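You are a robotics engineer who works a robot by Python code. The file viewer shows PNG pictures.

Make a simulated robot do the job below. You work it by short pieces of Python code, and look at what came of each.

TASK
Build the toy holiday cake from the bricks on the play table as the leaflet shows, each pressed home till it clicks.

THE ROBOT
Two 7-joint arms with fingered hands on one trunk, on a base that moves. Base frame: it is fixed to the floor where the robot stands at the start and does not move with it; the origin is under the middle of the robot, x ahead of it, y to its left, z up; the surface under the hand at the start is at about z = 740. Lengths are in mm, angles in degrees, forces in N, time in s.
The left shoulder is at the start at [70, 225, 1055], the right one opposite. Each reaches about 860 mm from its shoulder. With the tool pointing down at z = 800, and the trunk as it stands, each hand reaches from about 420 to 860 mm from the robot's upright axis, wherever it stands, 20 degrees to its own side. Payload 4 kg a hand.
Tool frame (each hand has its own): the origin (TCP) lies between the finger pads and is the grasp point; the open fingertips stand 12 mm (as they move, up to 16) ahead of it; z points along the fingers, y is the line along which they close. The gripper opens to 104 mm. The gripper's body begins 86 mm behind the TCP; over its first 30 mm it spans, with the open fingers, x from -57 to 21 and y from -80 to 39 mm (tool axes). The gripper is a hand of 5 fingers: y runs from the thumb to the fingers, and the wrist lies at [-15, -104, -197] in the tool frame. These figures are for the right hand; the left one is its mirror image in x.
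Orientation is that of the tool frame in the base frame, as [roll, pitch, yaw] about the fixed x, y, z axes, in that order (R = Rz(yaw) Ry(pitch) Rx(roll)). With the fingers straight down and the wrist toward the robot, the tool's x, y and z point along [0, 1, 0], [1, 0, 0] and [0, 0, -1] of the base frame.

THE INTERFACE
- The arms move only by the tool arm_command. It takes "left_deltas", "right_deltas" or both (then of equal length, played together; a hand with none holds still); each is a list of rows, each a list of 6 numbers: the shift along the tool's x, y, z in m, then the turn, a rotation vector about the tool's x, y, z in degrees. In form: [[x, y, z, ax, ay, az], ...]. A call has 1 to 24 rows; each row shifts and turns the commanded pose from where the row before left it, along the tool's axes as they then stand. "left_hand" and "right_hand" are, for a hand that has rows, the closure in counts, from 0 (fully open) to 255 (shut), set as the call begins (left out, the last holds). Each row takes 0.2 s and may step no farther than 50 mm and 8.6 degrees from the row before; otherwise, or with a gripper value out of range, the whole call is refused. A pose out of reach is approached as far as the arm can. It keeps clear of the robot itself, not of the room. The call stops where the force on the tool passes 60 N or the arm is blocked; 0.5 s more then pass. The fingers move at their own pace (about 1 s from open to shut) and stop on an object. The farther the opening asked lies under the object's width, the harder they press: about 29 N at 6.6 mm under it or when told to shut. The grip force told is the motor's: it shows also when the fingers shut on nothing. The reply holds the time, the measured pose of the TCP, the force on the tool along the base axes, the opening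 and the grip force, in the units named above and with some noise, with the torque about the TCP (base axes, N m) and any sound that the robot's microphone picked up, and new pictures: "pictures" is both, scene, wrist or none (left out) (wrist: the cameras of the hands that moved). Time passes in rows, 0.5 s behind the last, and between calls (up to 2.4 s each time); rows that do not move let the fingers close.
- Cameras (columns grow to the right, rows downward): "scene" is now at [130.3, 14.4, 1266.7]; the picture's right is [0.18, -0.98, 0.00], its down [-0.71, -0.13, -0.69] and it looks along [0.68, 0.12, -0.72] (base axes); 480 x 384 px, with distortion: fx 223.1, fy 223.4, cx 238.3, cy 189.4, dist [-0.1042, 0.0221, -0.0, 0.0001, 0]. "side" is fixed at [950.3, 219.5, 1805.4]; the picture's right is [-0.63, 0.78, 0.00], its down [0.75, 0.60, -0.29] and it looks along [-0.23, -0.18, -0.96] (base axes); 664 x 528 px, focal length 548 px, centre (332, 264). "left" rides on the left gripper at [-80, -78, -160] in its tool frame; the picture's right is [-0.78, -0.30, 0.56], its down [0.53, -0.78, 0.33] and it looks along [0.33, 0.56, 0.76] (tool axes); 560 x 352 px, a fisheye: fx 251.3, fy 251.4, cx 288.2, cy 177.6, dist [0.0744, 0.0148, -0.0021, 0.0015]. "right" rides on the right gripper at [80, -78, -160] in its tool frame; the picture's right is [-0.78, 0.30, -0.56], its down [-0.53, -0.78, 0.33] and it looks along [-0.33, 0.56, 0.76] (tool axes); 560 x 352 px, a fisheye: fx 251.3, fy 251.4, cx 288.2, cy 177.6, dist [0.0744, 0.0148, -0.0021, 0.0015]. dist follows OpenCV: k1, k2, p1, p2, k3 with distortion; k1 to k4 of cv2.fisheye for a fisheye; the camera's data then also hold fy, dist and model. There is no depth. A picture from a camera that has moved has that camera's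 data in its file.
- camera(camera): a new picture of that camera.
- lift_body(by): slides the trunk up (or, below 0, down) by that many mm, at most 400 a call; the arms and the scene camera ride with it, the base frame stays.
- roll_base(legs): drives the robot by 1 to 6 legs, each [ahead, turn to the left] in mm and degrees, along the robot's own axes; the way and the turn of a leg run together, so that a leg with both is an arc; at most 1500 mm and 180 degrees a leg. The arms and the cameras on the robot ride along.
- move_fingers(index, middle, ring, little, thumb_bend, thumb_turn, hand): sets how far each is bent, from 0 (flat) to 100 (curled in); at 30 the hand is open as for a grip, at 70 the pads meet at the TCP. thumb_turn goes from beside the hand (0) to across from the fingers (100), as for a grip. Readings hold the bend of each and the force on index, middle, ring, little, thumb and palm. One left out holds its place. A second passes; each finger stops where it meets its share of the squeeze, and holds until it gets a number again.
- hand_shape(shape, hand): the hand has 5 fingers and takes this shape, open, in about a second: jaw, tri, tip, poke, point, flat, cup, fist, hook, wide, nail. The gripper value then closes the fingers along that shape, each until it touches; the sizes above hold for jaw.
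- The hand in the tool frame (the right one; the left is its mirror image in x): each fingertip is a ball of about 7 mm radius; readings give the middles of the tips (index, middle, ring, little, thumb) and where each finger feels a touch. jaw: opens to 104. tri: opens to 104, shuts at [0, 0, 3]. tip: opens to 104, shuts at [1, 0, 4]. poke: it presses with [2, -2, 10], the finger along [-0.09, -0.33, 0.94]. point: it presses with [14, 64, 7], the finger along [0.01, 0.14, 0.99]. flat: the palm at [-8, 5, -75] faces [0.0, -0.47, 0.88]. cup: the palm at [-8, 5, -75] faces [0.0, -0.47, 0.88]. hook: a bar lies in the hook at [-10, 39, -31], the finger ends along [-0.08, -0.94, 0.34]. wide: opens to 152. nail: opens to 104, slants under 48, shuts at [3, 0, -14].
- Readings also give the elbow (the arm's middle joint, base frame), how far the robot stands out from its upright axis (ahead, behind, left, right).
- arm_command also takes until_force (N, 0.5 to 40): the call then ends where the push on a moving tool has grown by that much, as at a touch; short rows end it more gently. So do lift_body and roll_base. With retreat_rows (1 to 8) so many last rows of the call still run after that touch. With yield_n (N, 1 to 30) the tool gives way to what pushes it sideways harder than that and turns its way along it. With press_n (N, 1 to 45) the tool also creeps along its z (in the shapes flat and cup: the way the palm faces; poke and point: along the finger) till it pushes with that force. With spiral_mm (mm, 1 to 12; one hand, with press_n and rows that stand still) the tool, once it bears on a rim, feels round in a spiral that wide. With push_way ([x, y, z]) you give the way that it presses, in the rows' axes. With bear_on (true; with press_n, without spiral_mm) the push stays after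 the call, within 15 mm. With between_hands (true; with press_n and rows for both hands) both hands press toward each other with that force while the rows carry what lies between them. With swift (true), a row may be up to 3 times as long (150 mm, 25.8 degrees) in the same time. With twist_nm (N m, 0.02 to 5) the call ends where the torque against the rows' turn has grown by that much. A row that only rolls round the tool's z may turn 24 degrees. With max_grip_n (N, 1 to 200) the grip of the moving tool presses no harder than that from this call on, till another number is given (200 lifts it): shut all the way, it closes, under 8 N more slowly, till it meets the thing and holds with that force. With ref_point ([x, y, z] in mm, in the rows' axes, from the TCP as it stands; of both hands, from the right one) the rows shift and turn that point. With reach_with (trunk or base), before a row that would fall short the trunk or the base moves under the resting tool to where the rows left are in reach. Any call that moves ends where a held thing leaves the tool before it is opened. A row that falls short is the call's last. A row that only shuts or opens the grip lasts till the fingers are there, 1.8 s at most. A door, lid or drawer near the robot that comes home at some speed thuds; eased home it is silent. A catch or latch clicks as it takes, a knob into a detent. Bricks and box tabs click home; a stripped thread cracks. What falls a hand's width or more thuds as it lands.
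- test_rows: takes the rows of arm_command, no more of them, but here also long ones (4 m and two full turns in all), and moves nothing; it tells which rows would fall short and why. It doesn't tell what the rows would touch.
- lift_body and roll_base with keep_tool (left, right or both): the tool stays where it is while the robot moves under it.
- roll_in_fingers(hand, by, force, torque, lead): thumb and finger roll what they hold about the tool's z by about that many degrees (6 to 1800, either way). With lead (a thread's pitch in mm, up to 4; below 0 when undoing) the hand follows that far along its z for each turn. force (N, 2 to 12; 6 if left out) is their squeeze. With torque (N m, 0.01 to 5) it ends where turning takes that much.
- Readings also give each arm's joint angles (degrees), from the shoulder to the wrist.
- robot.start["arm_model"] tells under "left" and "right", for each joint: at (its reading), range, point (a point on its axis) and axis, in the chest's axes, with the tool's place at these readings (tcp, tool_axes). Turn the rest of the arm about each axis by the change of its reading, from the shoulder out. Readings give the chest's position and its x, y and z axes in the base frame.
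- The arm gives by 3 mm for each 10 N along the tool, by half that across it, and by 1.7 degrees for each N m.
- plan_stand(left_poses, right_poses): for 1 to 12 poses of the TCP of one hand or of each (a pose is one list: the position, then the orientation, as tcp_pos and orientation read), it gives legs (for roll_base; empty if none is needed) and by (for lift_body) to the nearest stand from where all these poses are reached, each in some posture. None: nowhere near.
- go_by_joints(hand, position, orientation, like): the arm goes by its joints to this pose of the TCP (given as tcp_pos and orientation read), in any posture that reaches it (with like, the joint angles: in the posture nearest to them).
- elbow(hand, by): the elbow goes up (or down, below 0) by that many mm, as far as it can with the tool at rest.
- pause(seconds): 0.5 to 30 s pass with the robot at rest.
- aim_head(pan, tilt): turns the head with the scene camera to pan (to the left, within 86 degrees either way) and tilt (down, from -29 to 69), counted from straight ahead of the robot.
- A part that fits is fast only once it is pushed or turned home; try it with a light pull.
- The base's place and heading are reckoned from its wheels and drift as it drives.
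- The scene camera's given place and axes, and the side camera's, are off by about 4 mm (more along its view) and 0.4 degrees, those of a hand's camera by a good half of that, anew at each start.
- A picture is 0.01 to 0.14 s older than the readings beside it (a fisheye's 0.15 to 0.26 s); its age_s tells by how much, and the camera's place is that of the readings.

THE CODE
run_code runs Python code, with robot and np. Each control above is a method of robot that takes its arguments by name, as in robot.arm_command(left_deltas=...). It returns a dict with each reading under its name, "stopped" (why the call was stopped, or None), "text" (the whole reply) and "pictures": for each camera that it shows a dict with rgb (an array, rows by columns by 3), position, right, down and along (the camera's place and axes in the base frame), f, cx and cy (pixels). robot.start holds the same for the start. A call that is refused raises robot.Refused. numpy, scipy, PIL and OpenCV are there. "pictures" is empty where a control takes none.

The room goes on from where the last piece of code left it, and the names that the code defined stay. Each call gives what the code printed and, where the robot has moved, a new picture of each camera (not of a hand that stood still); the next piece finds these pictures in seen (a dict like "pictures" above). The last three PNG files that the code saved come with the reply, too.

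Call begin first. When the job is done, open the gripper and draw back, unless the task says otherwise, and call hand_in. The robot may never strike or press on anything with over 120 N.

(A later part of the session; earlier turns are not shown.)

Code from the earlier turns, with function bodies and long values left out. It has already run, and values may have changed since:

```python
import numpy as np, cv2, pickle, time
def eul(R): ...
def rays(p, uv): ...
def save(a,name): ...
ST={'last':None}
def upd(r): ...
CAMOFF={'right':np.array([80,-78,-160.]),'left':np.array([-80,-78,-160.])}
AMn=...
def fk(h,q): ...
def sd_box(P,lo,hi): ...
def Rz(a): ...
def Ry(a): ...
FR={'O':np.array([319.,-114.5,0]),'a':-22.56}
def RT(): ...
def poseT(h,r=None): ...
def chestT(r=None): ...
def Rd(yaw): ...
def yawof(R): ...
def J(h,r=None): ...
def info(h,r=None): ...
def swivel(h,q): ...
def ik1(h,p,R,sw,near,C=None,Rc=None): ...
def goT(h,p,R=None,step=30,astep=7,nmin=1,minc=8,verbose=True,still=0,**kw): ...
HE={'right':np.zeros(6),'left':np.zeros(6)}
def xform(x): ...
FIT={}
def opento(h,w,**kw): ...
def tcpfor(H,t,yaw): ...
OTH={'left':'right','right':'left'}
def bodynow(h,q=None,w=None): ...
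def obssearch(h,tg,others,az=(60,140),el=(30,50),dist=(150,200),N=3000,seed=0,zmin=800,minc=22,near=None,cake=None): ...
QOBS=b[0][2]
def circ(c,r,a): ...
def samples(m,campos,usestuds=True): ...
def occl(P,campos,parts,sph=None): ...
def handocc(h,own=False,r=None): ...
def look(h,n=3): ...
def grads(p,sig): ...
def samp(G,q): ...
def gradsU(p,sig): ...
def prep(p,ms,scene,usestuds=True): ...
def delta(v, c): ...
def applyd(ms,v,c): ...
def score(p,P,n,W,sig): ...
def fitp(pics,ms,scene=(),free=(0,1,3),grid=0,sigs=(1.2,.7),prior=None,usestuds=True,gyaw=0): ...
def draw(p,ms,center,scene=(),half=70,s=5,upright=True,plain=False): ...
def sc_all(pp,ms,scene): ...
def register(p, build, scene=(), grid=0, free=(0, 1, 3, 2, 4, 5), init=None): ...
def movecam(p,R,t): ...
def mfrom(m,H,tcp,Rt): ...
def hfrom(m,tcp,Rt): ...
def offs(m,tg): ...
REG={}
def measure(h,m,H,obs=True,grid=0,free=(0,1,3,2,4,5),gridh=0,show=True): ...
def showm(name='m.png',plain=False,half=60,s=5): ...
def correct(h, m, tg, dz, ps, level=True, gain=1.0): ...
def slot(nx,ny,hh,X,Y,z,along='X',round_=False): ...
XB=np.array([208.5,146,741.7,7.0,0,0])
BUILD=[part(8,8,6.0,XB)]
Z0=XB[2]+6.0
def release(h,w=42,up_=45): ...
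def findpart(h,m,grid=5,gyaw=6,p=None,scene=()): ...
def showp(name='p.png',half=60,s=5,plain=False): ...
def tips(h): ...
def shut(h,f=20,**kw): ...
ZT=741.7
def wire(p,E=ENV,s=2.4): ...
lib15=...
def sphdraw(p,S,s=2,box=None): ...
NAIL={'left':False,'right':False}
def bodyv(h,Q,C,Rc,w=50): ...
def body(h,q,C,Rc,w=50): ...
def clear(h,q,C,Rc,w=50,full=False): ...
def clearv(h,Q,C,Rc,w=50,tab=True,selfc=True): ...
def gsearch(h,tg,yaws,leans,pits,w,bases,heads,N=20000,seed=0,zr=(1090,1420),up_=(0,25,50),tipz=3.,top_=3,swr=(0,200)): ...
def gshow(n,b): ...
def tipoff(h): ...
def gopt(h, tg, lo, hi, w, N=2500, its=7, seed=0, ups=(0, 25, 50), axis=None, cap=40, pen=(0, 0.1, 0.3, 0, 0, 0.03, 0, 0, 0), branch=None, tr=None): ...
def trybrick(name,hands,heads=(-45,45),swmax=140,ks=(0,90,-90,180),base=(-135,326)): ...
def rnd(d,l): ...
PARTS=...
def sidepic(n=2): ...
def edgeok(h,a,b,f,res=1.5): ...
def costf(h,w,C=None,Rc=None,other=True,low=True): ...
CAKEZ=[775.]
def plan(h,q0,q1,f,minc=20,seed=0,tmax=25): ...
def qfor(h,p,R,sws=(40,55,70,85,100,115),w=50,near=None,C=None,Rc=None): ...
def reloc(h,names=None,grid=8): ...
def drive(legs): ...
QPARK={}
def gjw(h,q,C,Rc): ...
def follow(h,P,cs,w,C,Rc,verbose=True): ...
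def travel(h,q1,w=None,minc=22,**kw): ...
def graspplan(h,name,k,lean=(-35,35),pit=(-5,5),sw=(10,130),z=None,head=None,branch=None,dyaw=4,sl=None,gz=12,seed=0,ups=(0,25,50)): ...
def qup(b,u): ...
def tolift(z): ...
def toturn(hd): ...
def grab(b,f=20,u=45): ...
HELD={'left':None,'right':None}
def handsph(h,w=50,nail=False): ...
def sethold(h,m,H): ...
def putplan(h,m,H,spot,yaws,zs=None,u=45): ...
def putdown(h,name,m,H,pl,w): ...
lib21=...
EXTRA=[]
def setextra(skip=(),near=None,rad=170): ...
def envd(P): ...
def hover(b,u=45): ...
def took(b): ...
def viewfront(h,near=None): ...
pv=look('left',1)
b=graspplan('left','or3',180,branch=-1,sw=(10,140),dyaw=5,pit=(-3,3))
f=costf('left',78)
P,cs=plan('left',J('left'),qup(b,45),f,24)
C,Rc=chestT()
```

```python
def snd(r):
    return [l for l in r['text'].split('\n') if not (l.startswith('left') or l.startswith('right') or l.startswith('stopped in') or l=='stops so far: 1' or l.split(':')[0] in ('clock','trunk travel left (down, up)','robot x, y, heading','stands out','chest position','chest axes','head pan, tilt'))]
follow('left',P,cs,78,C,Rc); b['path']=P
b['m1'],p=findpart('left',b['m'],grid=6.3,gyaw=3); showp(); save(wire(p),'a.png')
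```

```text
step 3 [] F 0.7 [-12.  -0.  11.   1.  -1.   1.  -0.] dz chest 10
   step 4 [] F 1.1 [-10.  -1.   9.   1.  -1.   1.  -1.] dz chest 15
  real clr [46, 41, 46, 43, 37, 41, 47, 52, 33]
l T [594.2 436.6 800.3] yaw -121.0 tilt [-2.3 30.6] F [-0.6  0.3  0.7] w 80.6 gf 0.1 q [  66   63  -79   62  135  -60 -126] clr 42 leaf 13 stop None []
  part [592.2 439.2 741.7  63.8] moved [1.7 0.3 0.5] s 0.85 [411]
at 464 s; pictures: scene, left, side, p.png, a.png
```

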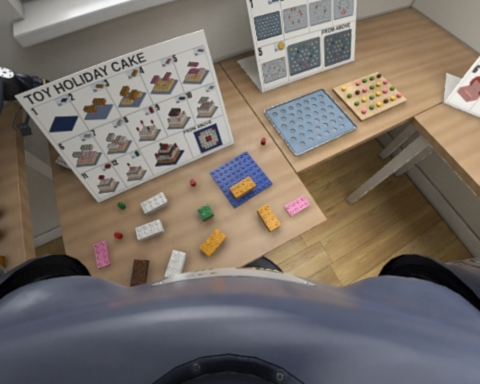

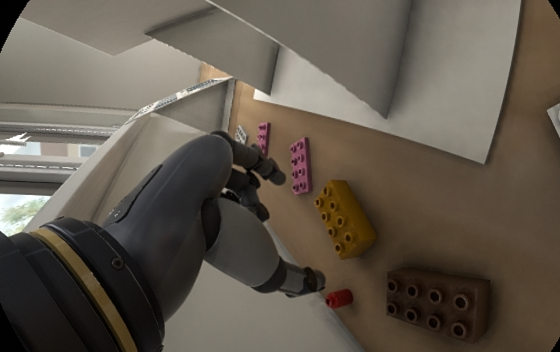

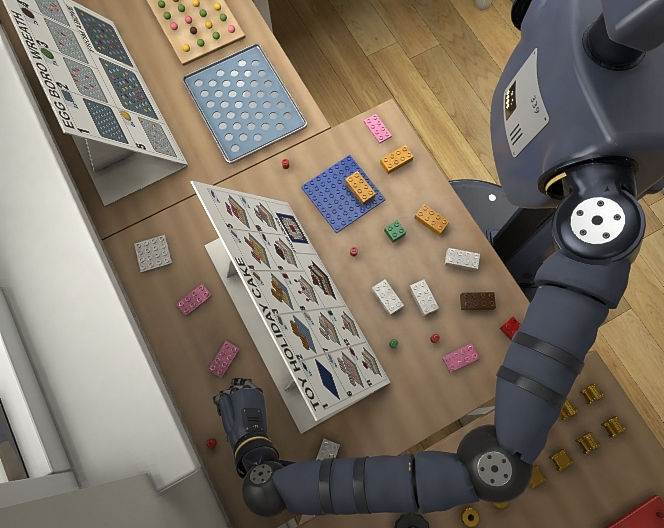

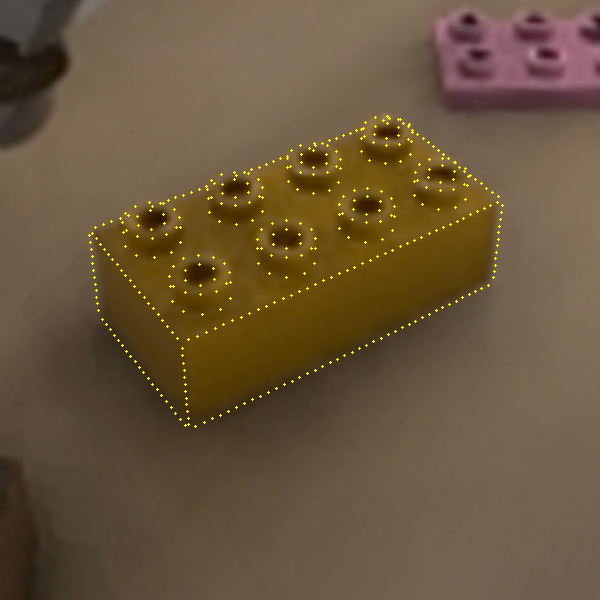

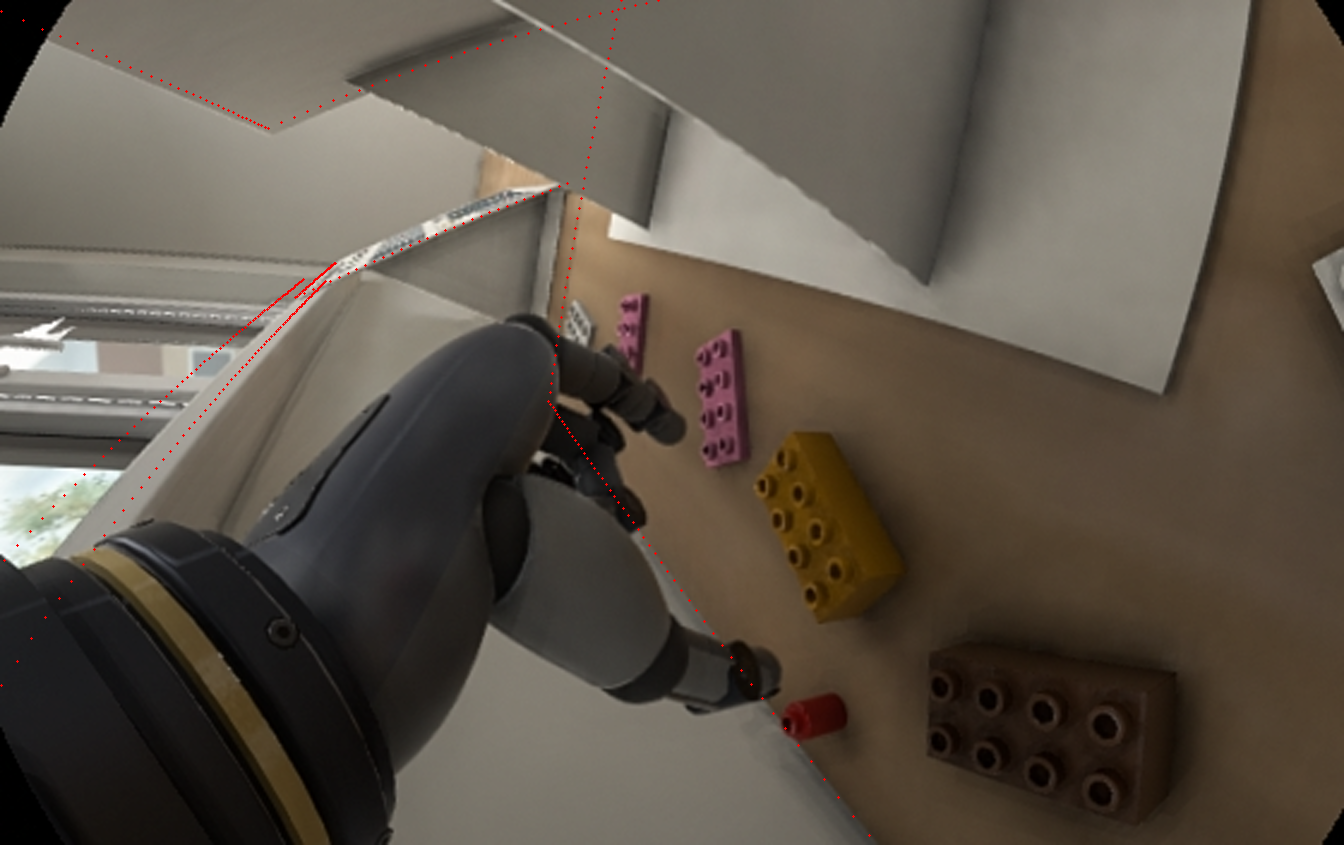

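```python
d=rays(p,[348/2.4,80/2.4])[0]; print('strut apex',p['position']+d*(196-p['position'][1])/d[1])
pback=p
grab(b); took(b)
f=costf('left',60); C,Rc=chestT(); P2,cs2=plan('left',J('left'),b['path'][0],f,24)
```

```text
strut apex [444.84 196.   943.52]
l T [595.6 437.6 758.9] yaw -120.4 tilt [-2.3 30.7] F [ 0.   0.4 -1.3] w 80.6 gf 0.0 q [  60   60  -76   58  136  -59 -130] clr 36 parts 48 stop None []
l T [595.7 437.5 758.6] yaw -120.4 tilt [-2.3 30.7] F [ 0.1  0.1 -0.1] w 55.8 gf 19.9 q [  60   60  -76   58  136  -59 -130] clr 39 ltable 38 stop None []
  tips [[0.5, 36.3, 4.2], [0.0, -35.7, 2.9]] [19.3, 0.0, 0.0, 0.0, 19.4, 0.1]
l T [593.1 438.4 803.7] yaw -120.4 tilt [-2.3 30.7] F [-0.2 -0.3  0. ] w 54.6 gf 20.2 q [  65   64  -76   64  133  -61 -122] clr 42 leaf 14 stop None []
  part [591.6 438.7 786.7  64.5] moved [ 1.9 -1.3  0.6] s 1.08 [277]
  held w 54.6 [19.4, 0.1, 0.1, 0.1, 19.4, 0.0]
  path 13 clr [28, 46, 44, 43, 42, 45, 54, 46, 44, 45, 44, 45]
at 470 s; pictures: scene, left, side, h.png
```

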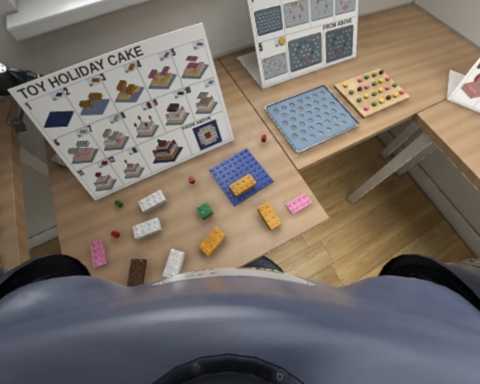

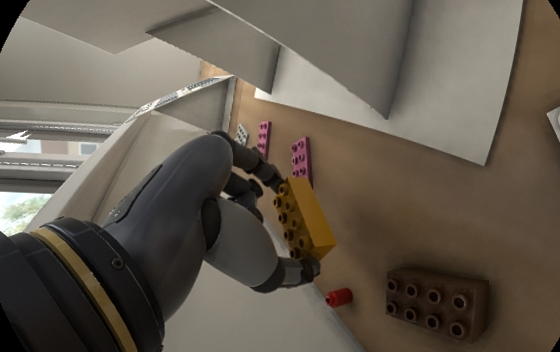

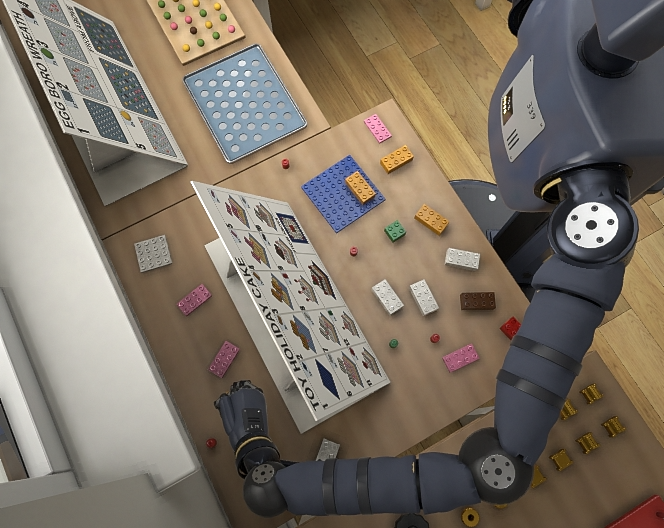

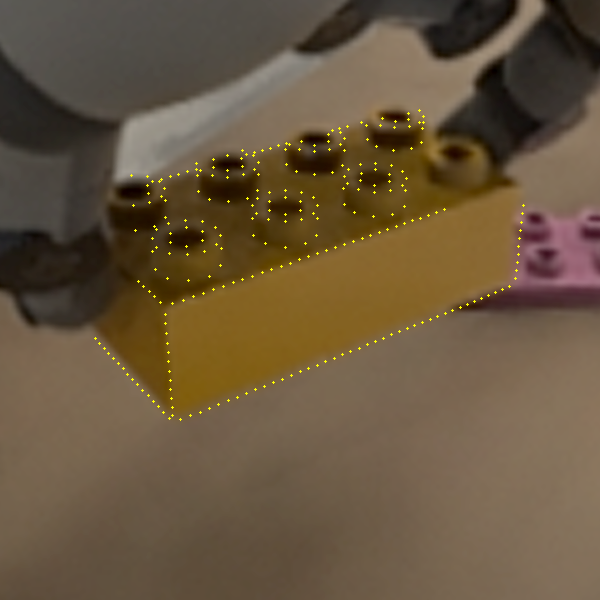

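```python
follow('left',P2,cs2,60,C,Rc)
lib22 = r'''
def selfd(A,rad):
    return (np.minimum(np.minimum(sd_box(A,[-120,-170,-300],[165,170,90]),sd_box(A,[-70,-100,90],[170,100,330])),sd_box(A,[-110,-75,-1500],[75,75,-290]))-rad)[:,5:].min(1)
def clearv(h,Q,C,Rc,w=50,tab=True,selfc=True):
    A,rad=bodyv(h,Q,C,Rc,w)
    Wd=(A@Rc.T if Rc.ndim==2 else np.einsum('nij,nkj->nki',Rc,A))+(C if C.ndim==1 else C[:,None])
    D=envd(Wd)-rad[None,:,None]
    if tab: D[:,17:,-1]+=np.where(rad[17:]<=13.01,60,20)
    else: D[:,:,-1]-=22
    c=D.min((1,2))
    if selfc: c=np.minimum(c,selfd(A,rad)+15)
    return c
def costf(h,w,C=None,Rc=None,other=True,low=True):
    if C is None: C,Rc=chestT()
    O=body(OTH[h],J(OTH[h]),C,Rc,50)[::2] if other else None
    def f(Q):
        Q=np.atleast_2d(Q); A,rad=bodyv(h,Q,C,Rc,w); Wd=A@Rc.T+C
        D=envd(Wd)-rad[None,:,None]; D[:,:,-1]-=15; c=D.min((1,2))
        c=np.minimum(c,(sd_box(Wd,[135,70,742],[285,222,CAKEZ[0]])-rad).min(1))
        c=np.minimum(c,selfd(A,rad)+15)
        if O is not None: c=np.minimum(c,(np.linalg.norm(Wd[:,::2,None]-O[None,None,:,:3],axis=3)-rad[None,::2,None]-O[None,None,:,3]).min((1,2))-25)
        return c
    return f
def putplan(h,m,H,spot,yaws,zs=None,u=45,w=50):
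    C,Rc=chestT(); best=None
    for z in (zs or [C[2]]):
      for yw in yaws:
        p,R=tcpfor(H,[spot[0],spot[1],ZT],yw); Cz=np.r_[C[:2],z]
        try: q=qfor(h,p+[0,0,u],R,C=Cz,Rc=Rc,w=w)
        except RuntimeError: continue
        sw=swivel(h,q); q2,mg=ik1(h,p,R,sw,q,Cz,Rc); mg=min(mg,np.minimum(q-AMn[h]['rng'][:,0],AMn[h]['rng'][:,1]-q).min())
        c=min(clearv(h,q2,Cz,Rc,w)[0],costf(h,w,Cz,Rc)(q)[0]+8); s=min(c,30)+min(mg,20)-.03*np.abs(q-J(h)).sum()-.02*abs(z-C[2])
        if mg>7 and c>18 and (best is None or s>best['s']): best=dict(s=s,q=q,p=p,R=R,z=z,yaw=yw,c=c,mg=mg)
    if best is None: raise RuntimeError('no put pose')
    print('  put',spot,'yaw',best['yaw'],'hand yaw %.0f'%yawof(best['R']),'z %.0f clr %.0f mg %.0f'%(best['z'],best['c'],best['mg']),np.round(best['q'])); return best
'''
open('lib22.py','w').write(lib22); exec(lib22)
tolift(1300)
for spot in [(165,338),(72,208)]:
    setextra(['or3'],spot)
    try: pl=putplan('left',b['m1'],b['H'],spot,[180,165,195,150],zs=[1250,1300,1350,1400],w=78)
    except RuntimeError as e: print(spot,e)
```

```text
step 6 [] F 1.1 [ 10.   1. -10.  -0.   1.   0.  -0.] dz chest -1
   step 7 [] F 0.2 [ 14.   1. -14.  -0.   1.  -0.   0.] dz chest -7
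   step 8 [] F 1.2 [ 19.  -0. -18.  -0.  -1.  -1.   1.] dz chest -7
   step 9 [] F 0.9 [ 23.  -1. -21.  -0.  -2.  -2.   1.] dz chest -7
   step 10 [] F 0.7 [ 27.  -2. -24.  -0.  -2.  -3.   1.] dz chest -7
   step 11 [] F 0.7 [ 31.  -4. -26.  -1.  -4.  -5.   3.] dz chest -12
   step 12 [] F 0.4 [-9.  2.  8. -1.  2.  1. -1.] dz chest -10
  real clr [46, 48, 44, 41, 44, 53, 55, 45, 45, 44, 43, 51]
l T [ 448.5  561.1 1080.1] yaw -69.8 tilt [ 0.  -0.1] F [-0.2 -0.1  0.3] w 54.4 gf 20.1 q [ 24  97   3  94 121 -86 -33] clr 52 leaf 59 stop None []
  put (165, 338) yaw 150 hand yaw -35 z 1400 clr 31 mg 18 [  20.   25. -104.   96.  -24.  -97.   85.]
(72, 208) no put pose
at 488 s; pictures: scene, right, left, side
```

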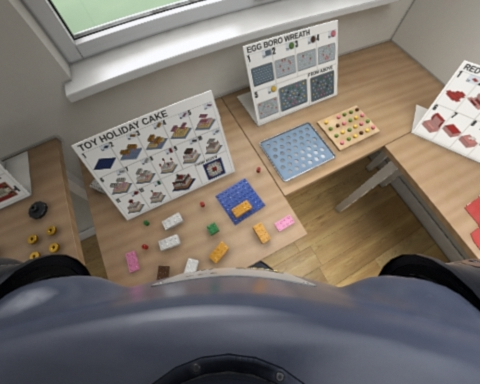

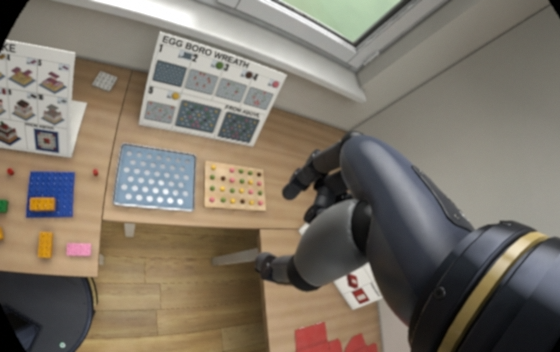

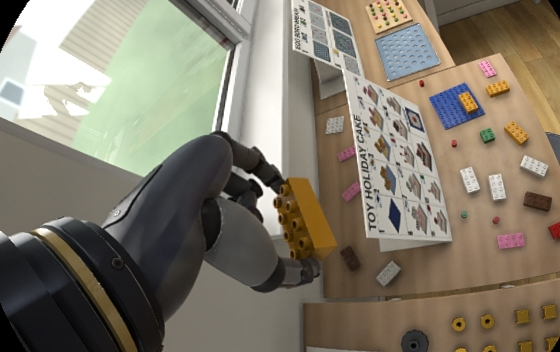

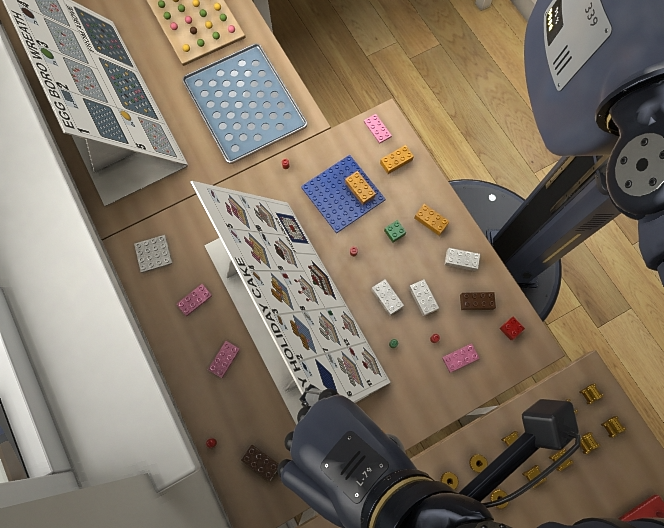

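```python
setextra(['or3'],(165,338))
tolift(1400); pl=putplan('left',b['m1'],b['H'],(165,338),[150,160],w=78)
putdown('left','or3',b['m1'],b['H'],pl,78)
ENV_src=lib15.replace('(466,990)','(448,950)'); exec(ENV_src); ENV0=envd; exec(lib21)
t=time.time()
for name in ('pk1','pk2'):
    m=PARTS[name]; setextra([name],m['x'],260)
    for h,yr,hd in (('right',(30,150),(0,27)),('left',(-150,-30),(-27,0))):
        NAIL[h]='point'
        for br in (-1,1):
            b2=gopt(h,[m['x'][0],m['x'][1],ZT+6.4+7],[yr[0],-40,-35,0,1100,hd[0],0,-135,330],[yr[1],40,15,140,1400,hd[1],0,-135,330],20,branch=br,pen=(0,.05,0,0,0,.03,0,0,0),ups=(0,30)); gshow(name+' point',b2)
        NAIL[h]=False
print(time.time()-t)
```

```text
put (165, 338) yaw 150 hand yaw -35 z 1398 clr 31 mg 18 [  20.   25. -104.   97.  -24.  -97.   85.]
  path 18 clr [160, 155, 122, 65, 41, 41, 41, 39, 42, 42, 43, 42, 42, 43, 42, 42, 28]
  real clr [121, 65, 41, 40, 42, 42, 42, 44, 44, 43, 45, 44, 41, 45, 27]
l T [165.6 340.1 803.4] yaw -35.0 tilt [-2.3 30.8] F [ 0.4  0.6 -0.6] w 53.7 gf 19.9 q [  19   26 -102   96  -26  -96   83] clr 95 parts 60 stop None []
l T [165.9 338.9 757.5] yaw -34.5 tilt [-2.3 30.7] F [-0.1 -0.4 -0.1] w 53.7 gf 20.3 q [  17   22 -102   85  -26  -90   88] clr 57 table 65 stop stopped in row 8 (left hand): the force on the tool changed by as much as was asked; the commanded pose now lies on the row's line, as far along as the tool got []
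l T [167.4 340.2 803.9] yaw -34.6 tilt [-2.2 30.7] F [ 0.1  0.4 -0.7] w 78.7 gf 0.2 q [  18   26 -100   96  -26  -96   83] clr 101 parts 50 stop None []
  part [163.8 338.4 741.7 148.9] moved [-1.6  1.  -1.5] s 1.17 [411]
pk1 point r yaw 77 w 20 clr 40 vert -6 q [ 70  33 -84  29 132 -65 -88] head 9 [-135  330 1116] sw 90 lean 0 pit -7
pk1 point r yaw 79 w 20 clr 42 vert -5 q [  79   35 -107   35  -28   60   87] head 10 [-135  330 1100] sw 110 lean -2 pit -7
pk1 point l yaw -100 w 20 clr 9 vert -8 q [  86   23 -135   42  150  -41  -81] head -27 [-135  330 1180] sw 134 lean 10 pit 15
pk1 point l yaw -99 w 20 clr 9 vert -8 q [  87   23 -137   43  -29   40  100] head -27 [-135  330 1175] sw 136 lean 10 pit 15
pk2 point r yaw 76 w 20 clr 18 vert -25 q [ 36  53 -45  57 142 -50 -95] head 27 [-135  330 1100] sw 77 lean 0 pit -31
pk2 point r yaw 77 w 20 clr 19 vert -24 q [ 52  57 -78  56 -12  47  74] head 27 [-135  330 1100] sw 99 lean 1 pit -31
pk2 point l yaw -80 w 20 clr 35 vert -22 q [ 52  57 -68  56 145 -51 -93] head -27 [-135  330 1101] sw 91 lean 2 pit -22
pk2 point l yaw -81 w 20 clr 35 vert -20 q [ 52  57 -68  56 -36  52  87] head -27 [-135  330 1100] sw 91 lean 1 pit -21
7.680392265319824
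at 512 s; pictures: scene, right, left, side, p.png
```

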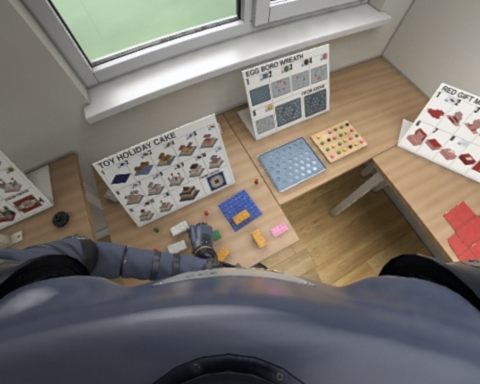

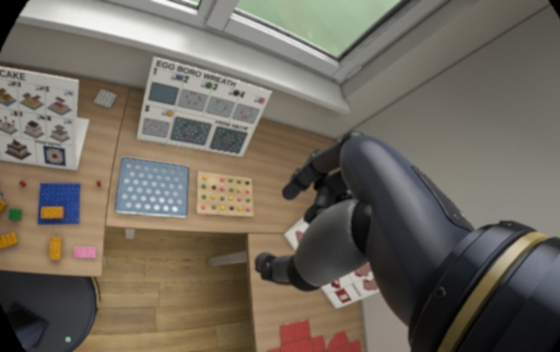

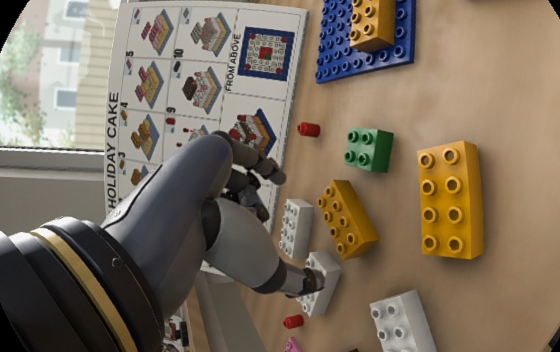

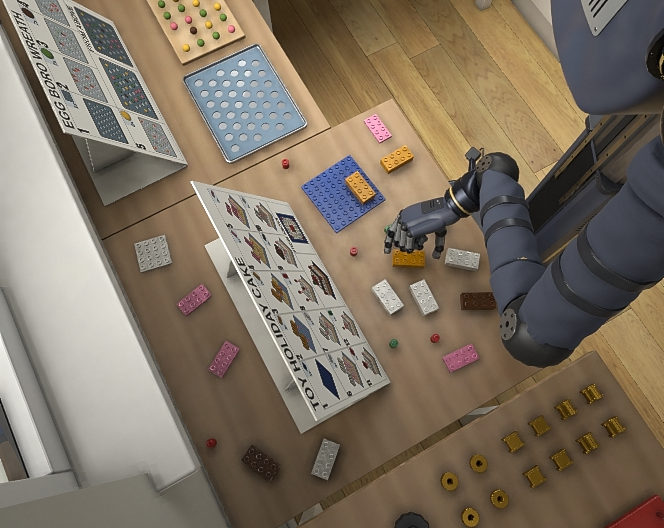

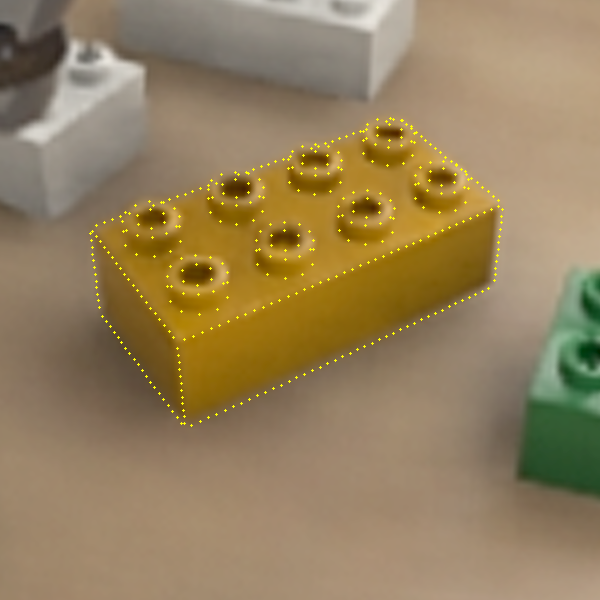

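```python
EXTRA.clear()
goT('left',poseT('left')[0]+[20,10,60],minc=15); travel('left',QPARK['left']); opento('left',10)
tolift(1330)
drive([[0,22]]); drive([[-198,0]]); hd=eul(chestT()[1])[2]; drive([[0,float(-14-hd)]])
tolift(1195)
viewfront('left'); reloc('left',grid=12)
pickle.dump(dict(FR=FR,PARTS=PARTS,XB=XB,HE=HE),open('state.pkl','wb'))
```

```text
l T [187.2 352.4 862.2] yaw -34.5 tilt [-2.2 30.6] F [ 0.6 -0.4  0. ] w 78.7 gf 0.1 q [  22   32  -99  111  -24 -102   77] clr 129 leaf 58 stop None []
  path 19 clr [10, 42, 52, 46, 42, 41, 44, 53, 61, 64, 75, 98, 122, 152, 158, 160, 171, 193]
  real clr [42, 52, 57, 45, 40, 42, 52, 61, 63, 75, 157, 225]
l T [ 399.   500.1 1439.2] yaw -27.1 tilt [0.1 0.2] F [-0.5  0.8 -0.7] w 78.6 gf 0.0 q [ 14 102  26 116 101 -88  31] clr 226 wallL 54 stop None []
  drive None [] [-135.  336. 1334.] head -5.1
  drive None [] [-332.  351. 1334.] head -5.0
  drive None [] [-332.  351. 1334.] head -14.1
  path 12 clr [228, 206, 176, 146, 117, 91, 68, 55, 54, 56, 69]
  real clr [144, 91, 67, 52, 54, 67, 88]
l T [179.4 330.  930.3] yaw -55.2 tilt [0.1 0. ] F [-0.5  0.5 -0.1] w 9.8 gf 0.2 q [ 56  45 -62 116  56 -68  23] clr 89 lkit 6 stop None []
  reloc [-2.3  1.1  0.2] s 1.33 12 [2225]
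  chest [-329.  353. 1196.] head -14.3
at 544 s; pictures: scene, right, left, side
```

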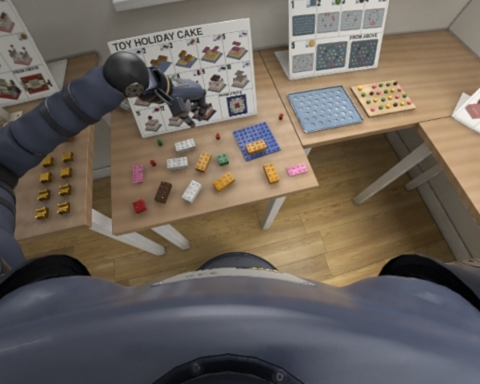

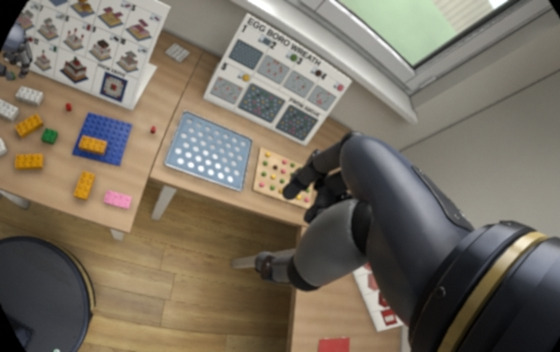

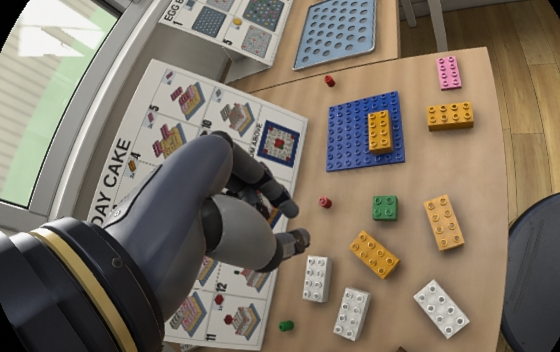

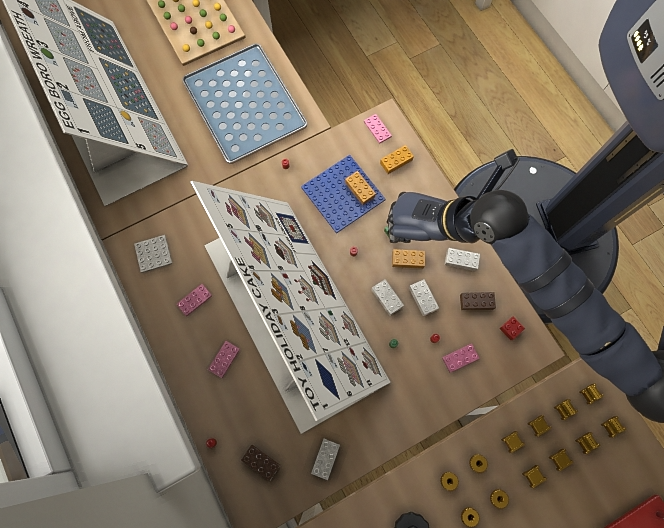

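```python
lib23 = r'''
NEARQ=np.array([40,30,-50,100,40,-70,0])
def pickup(h,name,yaw=None,slide=0.,gz=14,w=None,f=20,grid=5,lean=0):
    # slide: pinch point lies that far along the tool's +x from the part's middle
    m=PARTS[name]; setextra([name],m['x']); w=w or (46 if not m['round'] else 30)
    if not m['round']:
        st=180 if m['nx']!=m['ny'] else 90; base=m['x'][3]+90
        yaw=base+st*np.round((yaw-base)/st)
    def tp(m1):
        R=Rd(yaw+(0 if m['round'] else m1['x'][3]-m['x'][3])); p=np.r_[m1['x'][:2],ZT+gz]+R[:,0]*slide; R=R@Ry(lean); return p-R@tipoff(h),R
    p,R=tp(m); opento(h,w)
    travel(h,qfor(h,p+[0,0,42],R,sws=(40,55,70,85),w=w,near=NEARQ),w)
    m1,pic=findpart(h,m,grid=grid,gyaw=3); showp()
    if FIT['s']<.72: raise RuntimeError('part not found')
    p,R=tp(m1); C,Rc=chestT(); q,mg=ik1(h,p,R,swivel(h,J(h)),J(h)); c=clear(h,q,C,Rc,w,True); print('  grasp clr',c)
    if c[0]<14: raise RuntimeError('tight')
    goT(h,p+[0,0,14],R,step=8,verbose=False); r=goT(h,p,R,step=4,until_force=5,verbose=False)
    if r['stopped']: info(h); raise RuntimeError('touched')
    shut(h,f,n=2); H=hfrom(m1,*poseT(h))
    goT(h,poseT(h)[0]+[0,0,40],R,step=10,verbose=False)
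    q=look(h,2); mm,_=findpart(h,mfrom(m1,H,q['tcp'],q['Rt']),grid=2.5,gyaw=3,p=q); showp('h.png')
    H=hfrom(mm,q['tcp'],q['Rt']); sethold(h,m1,H); del PARTS[name]
    G.update(h=h,m=m1,H=H,name=name); return G
G={}
def placepose(tg,hy,dz,off=(0,0)):
    m=G['m']; t=tg['x'][:3]+Rz(XB[3])@np.array([off[1],-off[0],0])+[0,0,dz]
    if m['round']:
        R=Rd(hy); return t-R@G['H'][1],R
    st=180 if m['nx']!=m['ny'] else 90
    c=[tcpfor(G['H'],t,tg['x'][3]+k*st) for k in range(-2,3)]
    return min(c,key=lambda x:abs((yawof(x[1])-hy+180)%360-180))
def carry(tg,hy,dz=30,off=(0,0)):
    h=G['h']; G.update(tg=tg,hy=hy); p,R=placepose(tg,hy,dz,off); EXTRA.clear(); setextra([],tg['x'],400)
    zt=CAKEZ[0]+38+(p[2]-(tg['x'][2]+dz)); ph=np.r_[p[:2],max(zt,p[2])]
    if poseT(h)[0][2]<ph[2]-10: goT(h,np.r_[poseT(h)[0][:2],ph[2]],verbose=False)
    travel(h,qfor(h,ph,R,sws=(40,55,70),w=34,near=NEARQ),34,minc=18)
    EXTRA.clear(); goT(h,p,R,step=10)
OBSQ={}
def observe(az=(85,135),el=(28,48),dist=(200,250),minc=28,key=None,N=14000,seed=0,tgt=None):
    h=G['h']; o=OTH[h]; tg=G['tg']; C,Rc=chestT(); B=bodynow(h,w=50)
    oth=[B[::1]+[0,0,z,0] for z in (-28,0,25)]; oth=[np.vstack(oth)[np.r_[0:3*len(B):1]]]
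    EXTRA.clear(); cake=([135,70,742],[285,222,CAKEZ[0]]); t=np.array(tgt if tgt is not None else (tg['x'][:3]+np.r_[XB[:2],Z0+5])/2+[0,0,8])
    def los(k):
        cp=k[3]+k[4]@CAMOFF[o]; P=samples(tg,cp,False)[0]; R_,t_=xform(tg['x']); return 1-occl(P@R_.T+t_+[0,0,5],cp,BUILD,B[17:-8]+[0,0,-24,-2]).mean()
    b=obssearch(o,t,oth,az=az,el=el,dist=dist,N=N,minc=minc,zmin=815,near=QOBS,cake=cake,seed=seed)[:25]
    if not b: raise RuntimeError('no observer pose')
    k=max(b,key=lambda k:k[0]+50*los(k)); print('  obs c %.0f'%k[1],np.round(k[2]),np.round(k[3]),'az/el',np.round(k[6]),round(k[7]),'los %.2f'%los(k))
    travel(o,k[2],20,minc=10); REG.pop(o,None); G['qobs']=k[2]
def unobserve():
    o=OTH[G['h']]; EXTRA.clear()
    travel(o,qfor(o,[170,520,1080],Rd(-25),sws=(60,75,90),near=np.array([53,60,-46,125,53,-89,54])) if o=='left' else qfor(o,[120,-130,1050],Rd(15),sws=(50,65,80),near=NEARQ),20,minc=10)
def meas(gridh=0,grid=0,obs=True,free=(0,1,3,2,4,5)):
    m,H,ps=measure(G['h'],G['m'],G['H'],obs=obs,grid=grid,gridh=gridh,free=free); G.update(H=H,mm=m,ps=ps,s=FIT['s']); o=offs(m,G['tg']); G['o']=o
    print('  OFF Y %.2f X %.2f dz %.2f yaw %.2f tilt %.1f %.1f'%(o[0],-o[1],o[2],o[3],o[4],o[5])); return o
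def steer(dz,off=(0,0),level=True,until=None,nmin=2):
    tg=dict(G['tg'],x=G['tg']['x']+np.r_[Rz(XB[3])@np.array([off[1],-off[0],0]),0,0,0])
    p,R=correct(G['h'],G['mm'],tg,dz,G['ps'],level); kw=dict(until_force=until) if until else {}
    r=goT(G['h'],p,R,step=4,astep=3,nmin=nmin,verbose=False,minc=5,**kw)
    F=RT().T@np.array(r[G['h']+'_wrist_force'])
    if r['stopped'] or np.linalg.norm(F)>2.2: print('   F',np.round(F,1),r['stopped'])
    return r
def align(dz=5.5,tol=.6,ytol=1.,n=4,level=True):
    for i in range(n):
        steer(dz,level=level and i<2); o=meas()
        if np.hypot(o[0],o[1])<tol and abs(o[3])<ytol and o[2]<dz+1.5: return True
    return False
def press(h,fs,n=5):
    for f in fs:
        r=upd(robot.arm_command(**{h+'_deltas':[[0.]*6]*n},press_n=f)); F=RT().T@np.array(r.get(h+'_mean force',r[h+'_wrist_force']))
        print('   press',f,'z %.1f'%poseT(h)[0][2],'F',np.round(F,1),'w',r[h+'_grip_width'],r['stopped'],snd(r))
        if any('click' in s for s in snd(r)): return True
        if r['stopped']: break
    return False
def letgo(w=41,up_=38):
    h=G['h']; r=upd(robot.arm_command(**{h+'_deltas':[[0.]*6]*9},press_n=1)); r=opento(h,w); HELD[h]=None
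    print('   open F',np.round(RT().T@np.array(r[h+'_wrist_force']),1),snd(r))
    r=goT(h,poseT(h)[0]+[0,0,up_],step=8,minc=None)
def verify(add=True):
    tg=G['tg']; ps=[register(look(k),BUILD,[tg],init=REG.get(k)) for k in (G['h'],OTH[G['h']])]
    m=fitp(ps,tg,BUILD,free=(0,1,2,4,5) if tg['round'] else (0,1,3,2,4,5),prior={4:3,5:3}); o=offs(m,tg); ST['ps']=ps; ST['m']=m; G['ps']=ps; G['mm']=m; showm(plain=True)
    print('  FINAL Y %.2f X %.2f dz %.2f yaw %.2f tilt %.1f %.1f'%(o[0],-o[1],o[2],o[3],o[4],o[5]),'s',FIT['s'],'reg',[np.round(p['regv'],1).tolist() for p in ps])
    if add: BUILD.append(tg); CAKEZ[0]=max(CAKEZ[0],tg['x'][2]+tg['h']+4.1)
    return o
'''
open('lib23.py','w').write(lib23); exec(lib23)
G['h']='right'; unobserve()
pickup('right','or4',yaw=20)
tgC=slot(4,2,19.2,5,6,Z0); carry(tgC,7)
observe(); meas(gridh=2.5,grid=2.5)
```

```text
path 6 clr [81, 81, 84, 97, 117]
  real clr [113, 140]
l T [ 169.   520.6 1079.5] yaw -25.1 tilt [-0.3 -0.2] F [-0.5  0.1  0.1] w 9.8 gf 0.0 q [ 63  77 -42 132  76 -81  40] clr 141 lkit 6 stop None []
  path 15 clr [232, 246, 261, 271, 225, 183, 148, 118, 78, 58, 47, 42, 40, 33]
  real clr [272, 118, 78, 59, 47, 42, 45, 32]
r T [ 76.  290.7 800.6] yaw 23.9 tilt [-0.2 -0.3] F [-0.4  1.   0.9] w 46.0 gf 0.0 q [ 29  20 -64 115  16 -76  33] clr 108 table 58 stop None []
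  part [ 79.7 289.6 741.7 -67.6] moved [ 4.  -0.2 -1.9] s 0.81 [360]
  grasp clr (60.4, 'parts', 56)
r T [ 78.8 290.7 757.5] yaw 22.2 tilt [-0.2 -0.2] F [ 0.1 -0.  -0. ] w 23.2 gf 20.0 q [ 25  19 -65 109  11 -70  34] clr 65 table 58 stop None []
  tips [[2.1, 17.8, 4.4], [1.6, -21.8, 2.8]] [19.2, 0.0, 0.0, 0.0, 19.1, 0.0]
  part [ 77.8 290.1 781.6 -73. ] moved [-2.7 -1.1 -5.5] s 0.96 [207]
  path 5 clr [48, 46, 47, 36]
  real clr [48, 47, 50, 34]
r T [243.6 134.5 829.7] yaw 12.4 tilt [ 0.1 -0.3] F [-0.9 -0.  -0.2] w 23.0 gf 20.0 q [ 40  18 -43  87  30 -69  14] clr 74 leaf 56 stop None []
r T [246.  137.3 792.2] yaw 12.2 tilt [-0.3 -0.1] F [-0.6 -0.4  0.1] w 23.0 gf 20.3 q [ 37  17 -44  83  28 -64  14] clr 55 leaf 56 stop None []
  obs c 45 [ 51.  35. -76.  99.  -6. -38.  35.] [298. 252. 873.] az/el [125.  39.] 249 los 0.92
  path 8 clr [116, 95, 81, 75, 75, 59, 38]
  real clr [73, 74, 58, 38]
l T [297.8 252.9 873.1] yaw -71.3 tilt [-28.8  34. ] F [0.1 0.6 0. ] w 9.8 gf 0.1 q [ 49  34 -73  99  -5 -38  32] clr 69 leaf 58 stop None []
  reg [([-1.9, 1.5, -0.3, -0.3, 0.0, 0.1], np.float64(0.96), 1602), ([0.4, -0.9, -0.0, 0.0, 0.2, -0.2], np.float64(1.47), 1794)] held [ 1.  -0.4 -2.1  6.3  0.4  0.6] 1.08 [211, 331]
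  OFF Y 3.65 X 0.08 dz 28.79 yaw 6.54 tilt -0.4 0.4
at 573 s; pictures: scene, right, left, side, p.png, h.png, m.png
```

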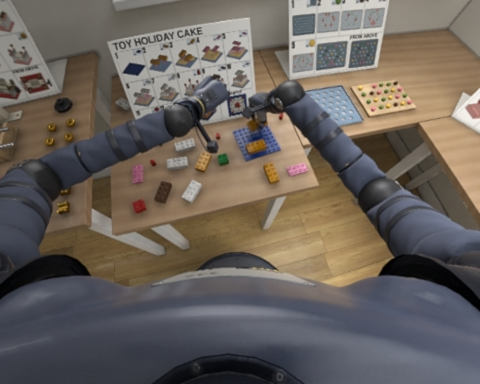

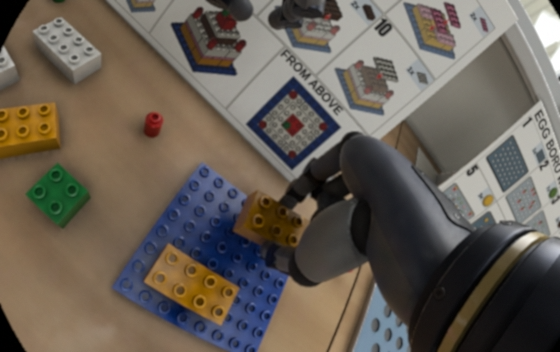

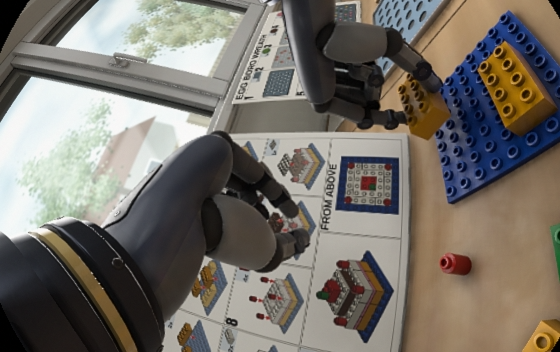

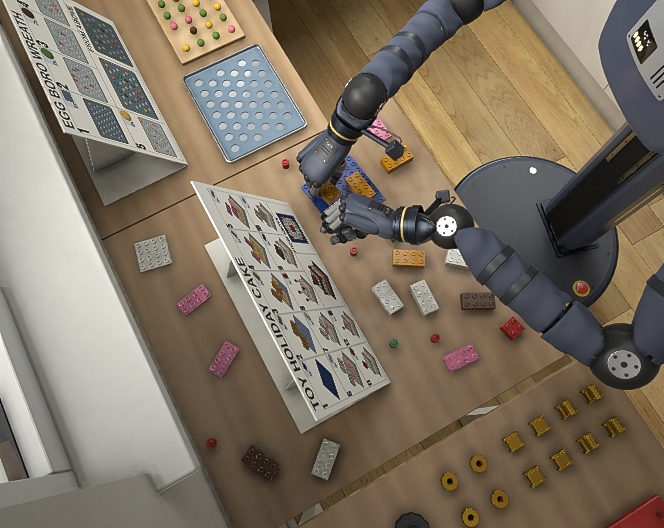

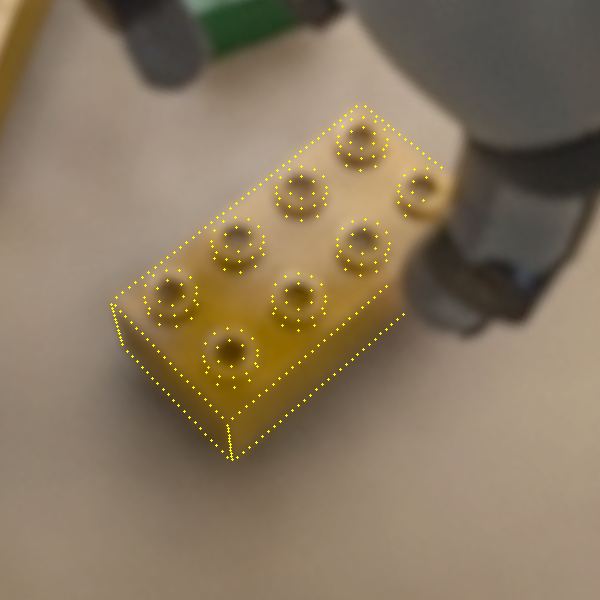

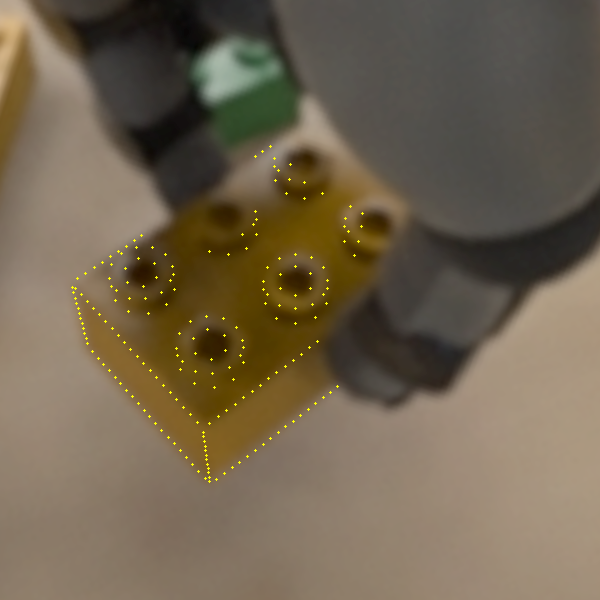

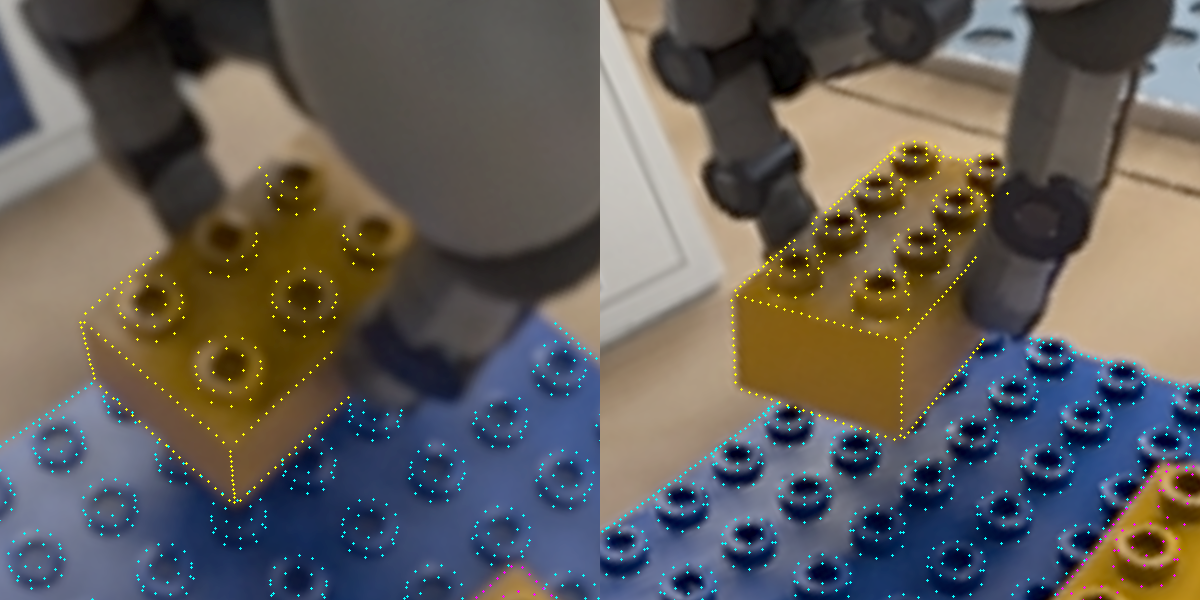

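```python
steer(9); meas(gridh=1.3)
ok=align(); print(ok)
if ok:
    press('right',[4],6); o=meas()
```

```text
reg [([0.0, 0.2, -0.2, -0.4, 0.0, 0.2], np.float64(0.98), 1527), ([0.4, -1.2, -0.1, -0.0, 0.3, -0.3], np.float64(1.51), 1537)] held [ 0.4 -1.5  1.7 -0.4 -0.2  0.2] 1.1 [206, 321]
  OFF Y -1.12 X -0.22 dz 9.93 yaw -0.53 tilt -0.0 0.0
  reg [([0.6, 0.8, -0.0, -0.2, 0.0, 0.3], np.float64(1.02), 1484), ([0.4, -1.2, -0.2, -0.0, 0.3, -0.4], np.float64(1.5), 1516)] held [ 1.5  1.   0.4 -0.5 -0.2 -0.1] 1.13 [202, 319]
  OFF Y 1.08 X -0.16 dz 4.21 yaw -0.80 tilt -0.0 -0.4
  reg [([-1.1, 0.9, 0.8, -0.3, 0.0, 0.4], np.float64(1.0), 1504), ([0.4, -1.2, -0.2, -0.1, 0.3, -0.4], np.float64(1.5), 1534)] held [-2.2  1.4  0.5 -0.6  0.9  0. ] 1.14 [205, 325]
  OFF Y -0.60 X 0.05 dz 6.13 yaw -0.58 tilt -0.1 0.4
  reg [([-0.1, 0.8, -0.7, -0.4, 0.0, 0.5], np.float64(1.02), 1556), ([0.5, -1.2, -0.1, -0.0, 0.3, -0.4], np.float64(1.49), 1520)] held [ 0.8 -0.1 -1.1  0.4  0.1  0.1] 1.11 [207, 330]
  OFF Y -0.49 X -0.52 dz 6.24 yaw 0.48 tilt 0.2 1.0
  reg [([-1.1, 1.1, 0.2, -0.3, 0.0, 0.5], np.float64(1.03), 1560), ([0.5, -1.2, -0.2, -0.0, 0.3, -0.4], np.float64(1.49), 1516)] held [-1.3 -0.4  0.4  0.3 -0.1 -0.3] 1.13 [206, 328]
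  OFF Y -0.31 X 1.07 dz 4.63 yaw 0.77 tilt 0.5 0.8
False
at 583 s; pictures: scene, right, side, m.png
```

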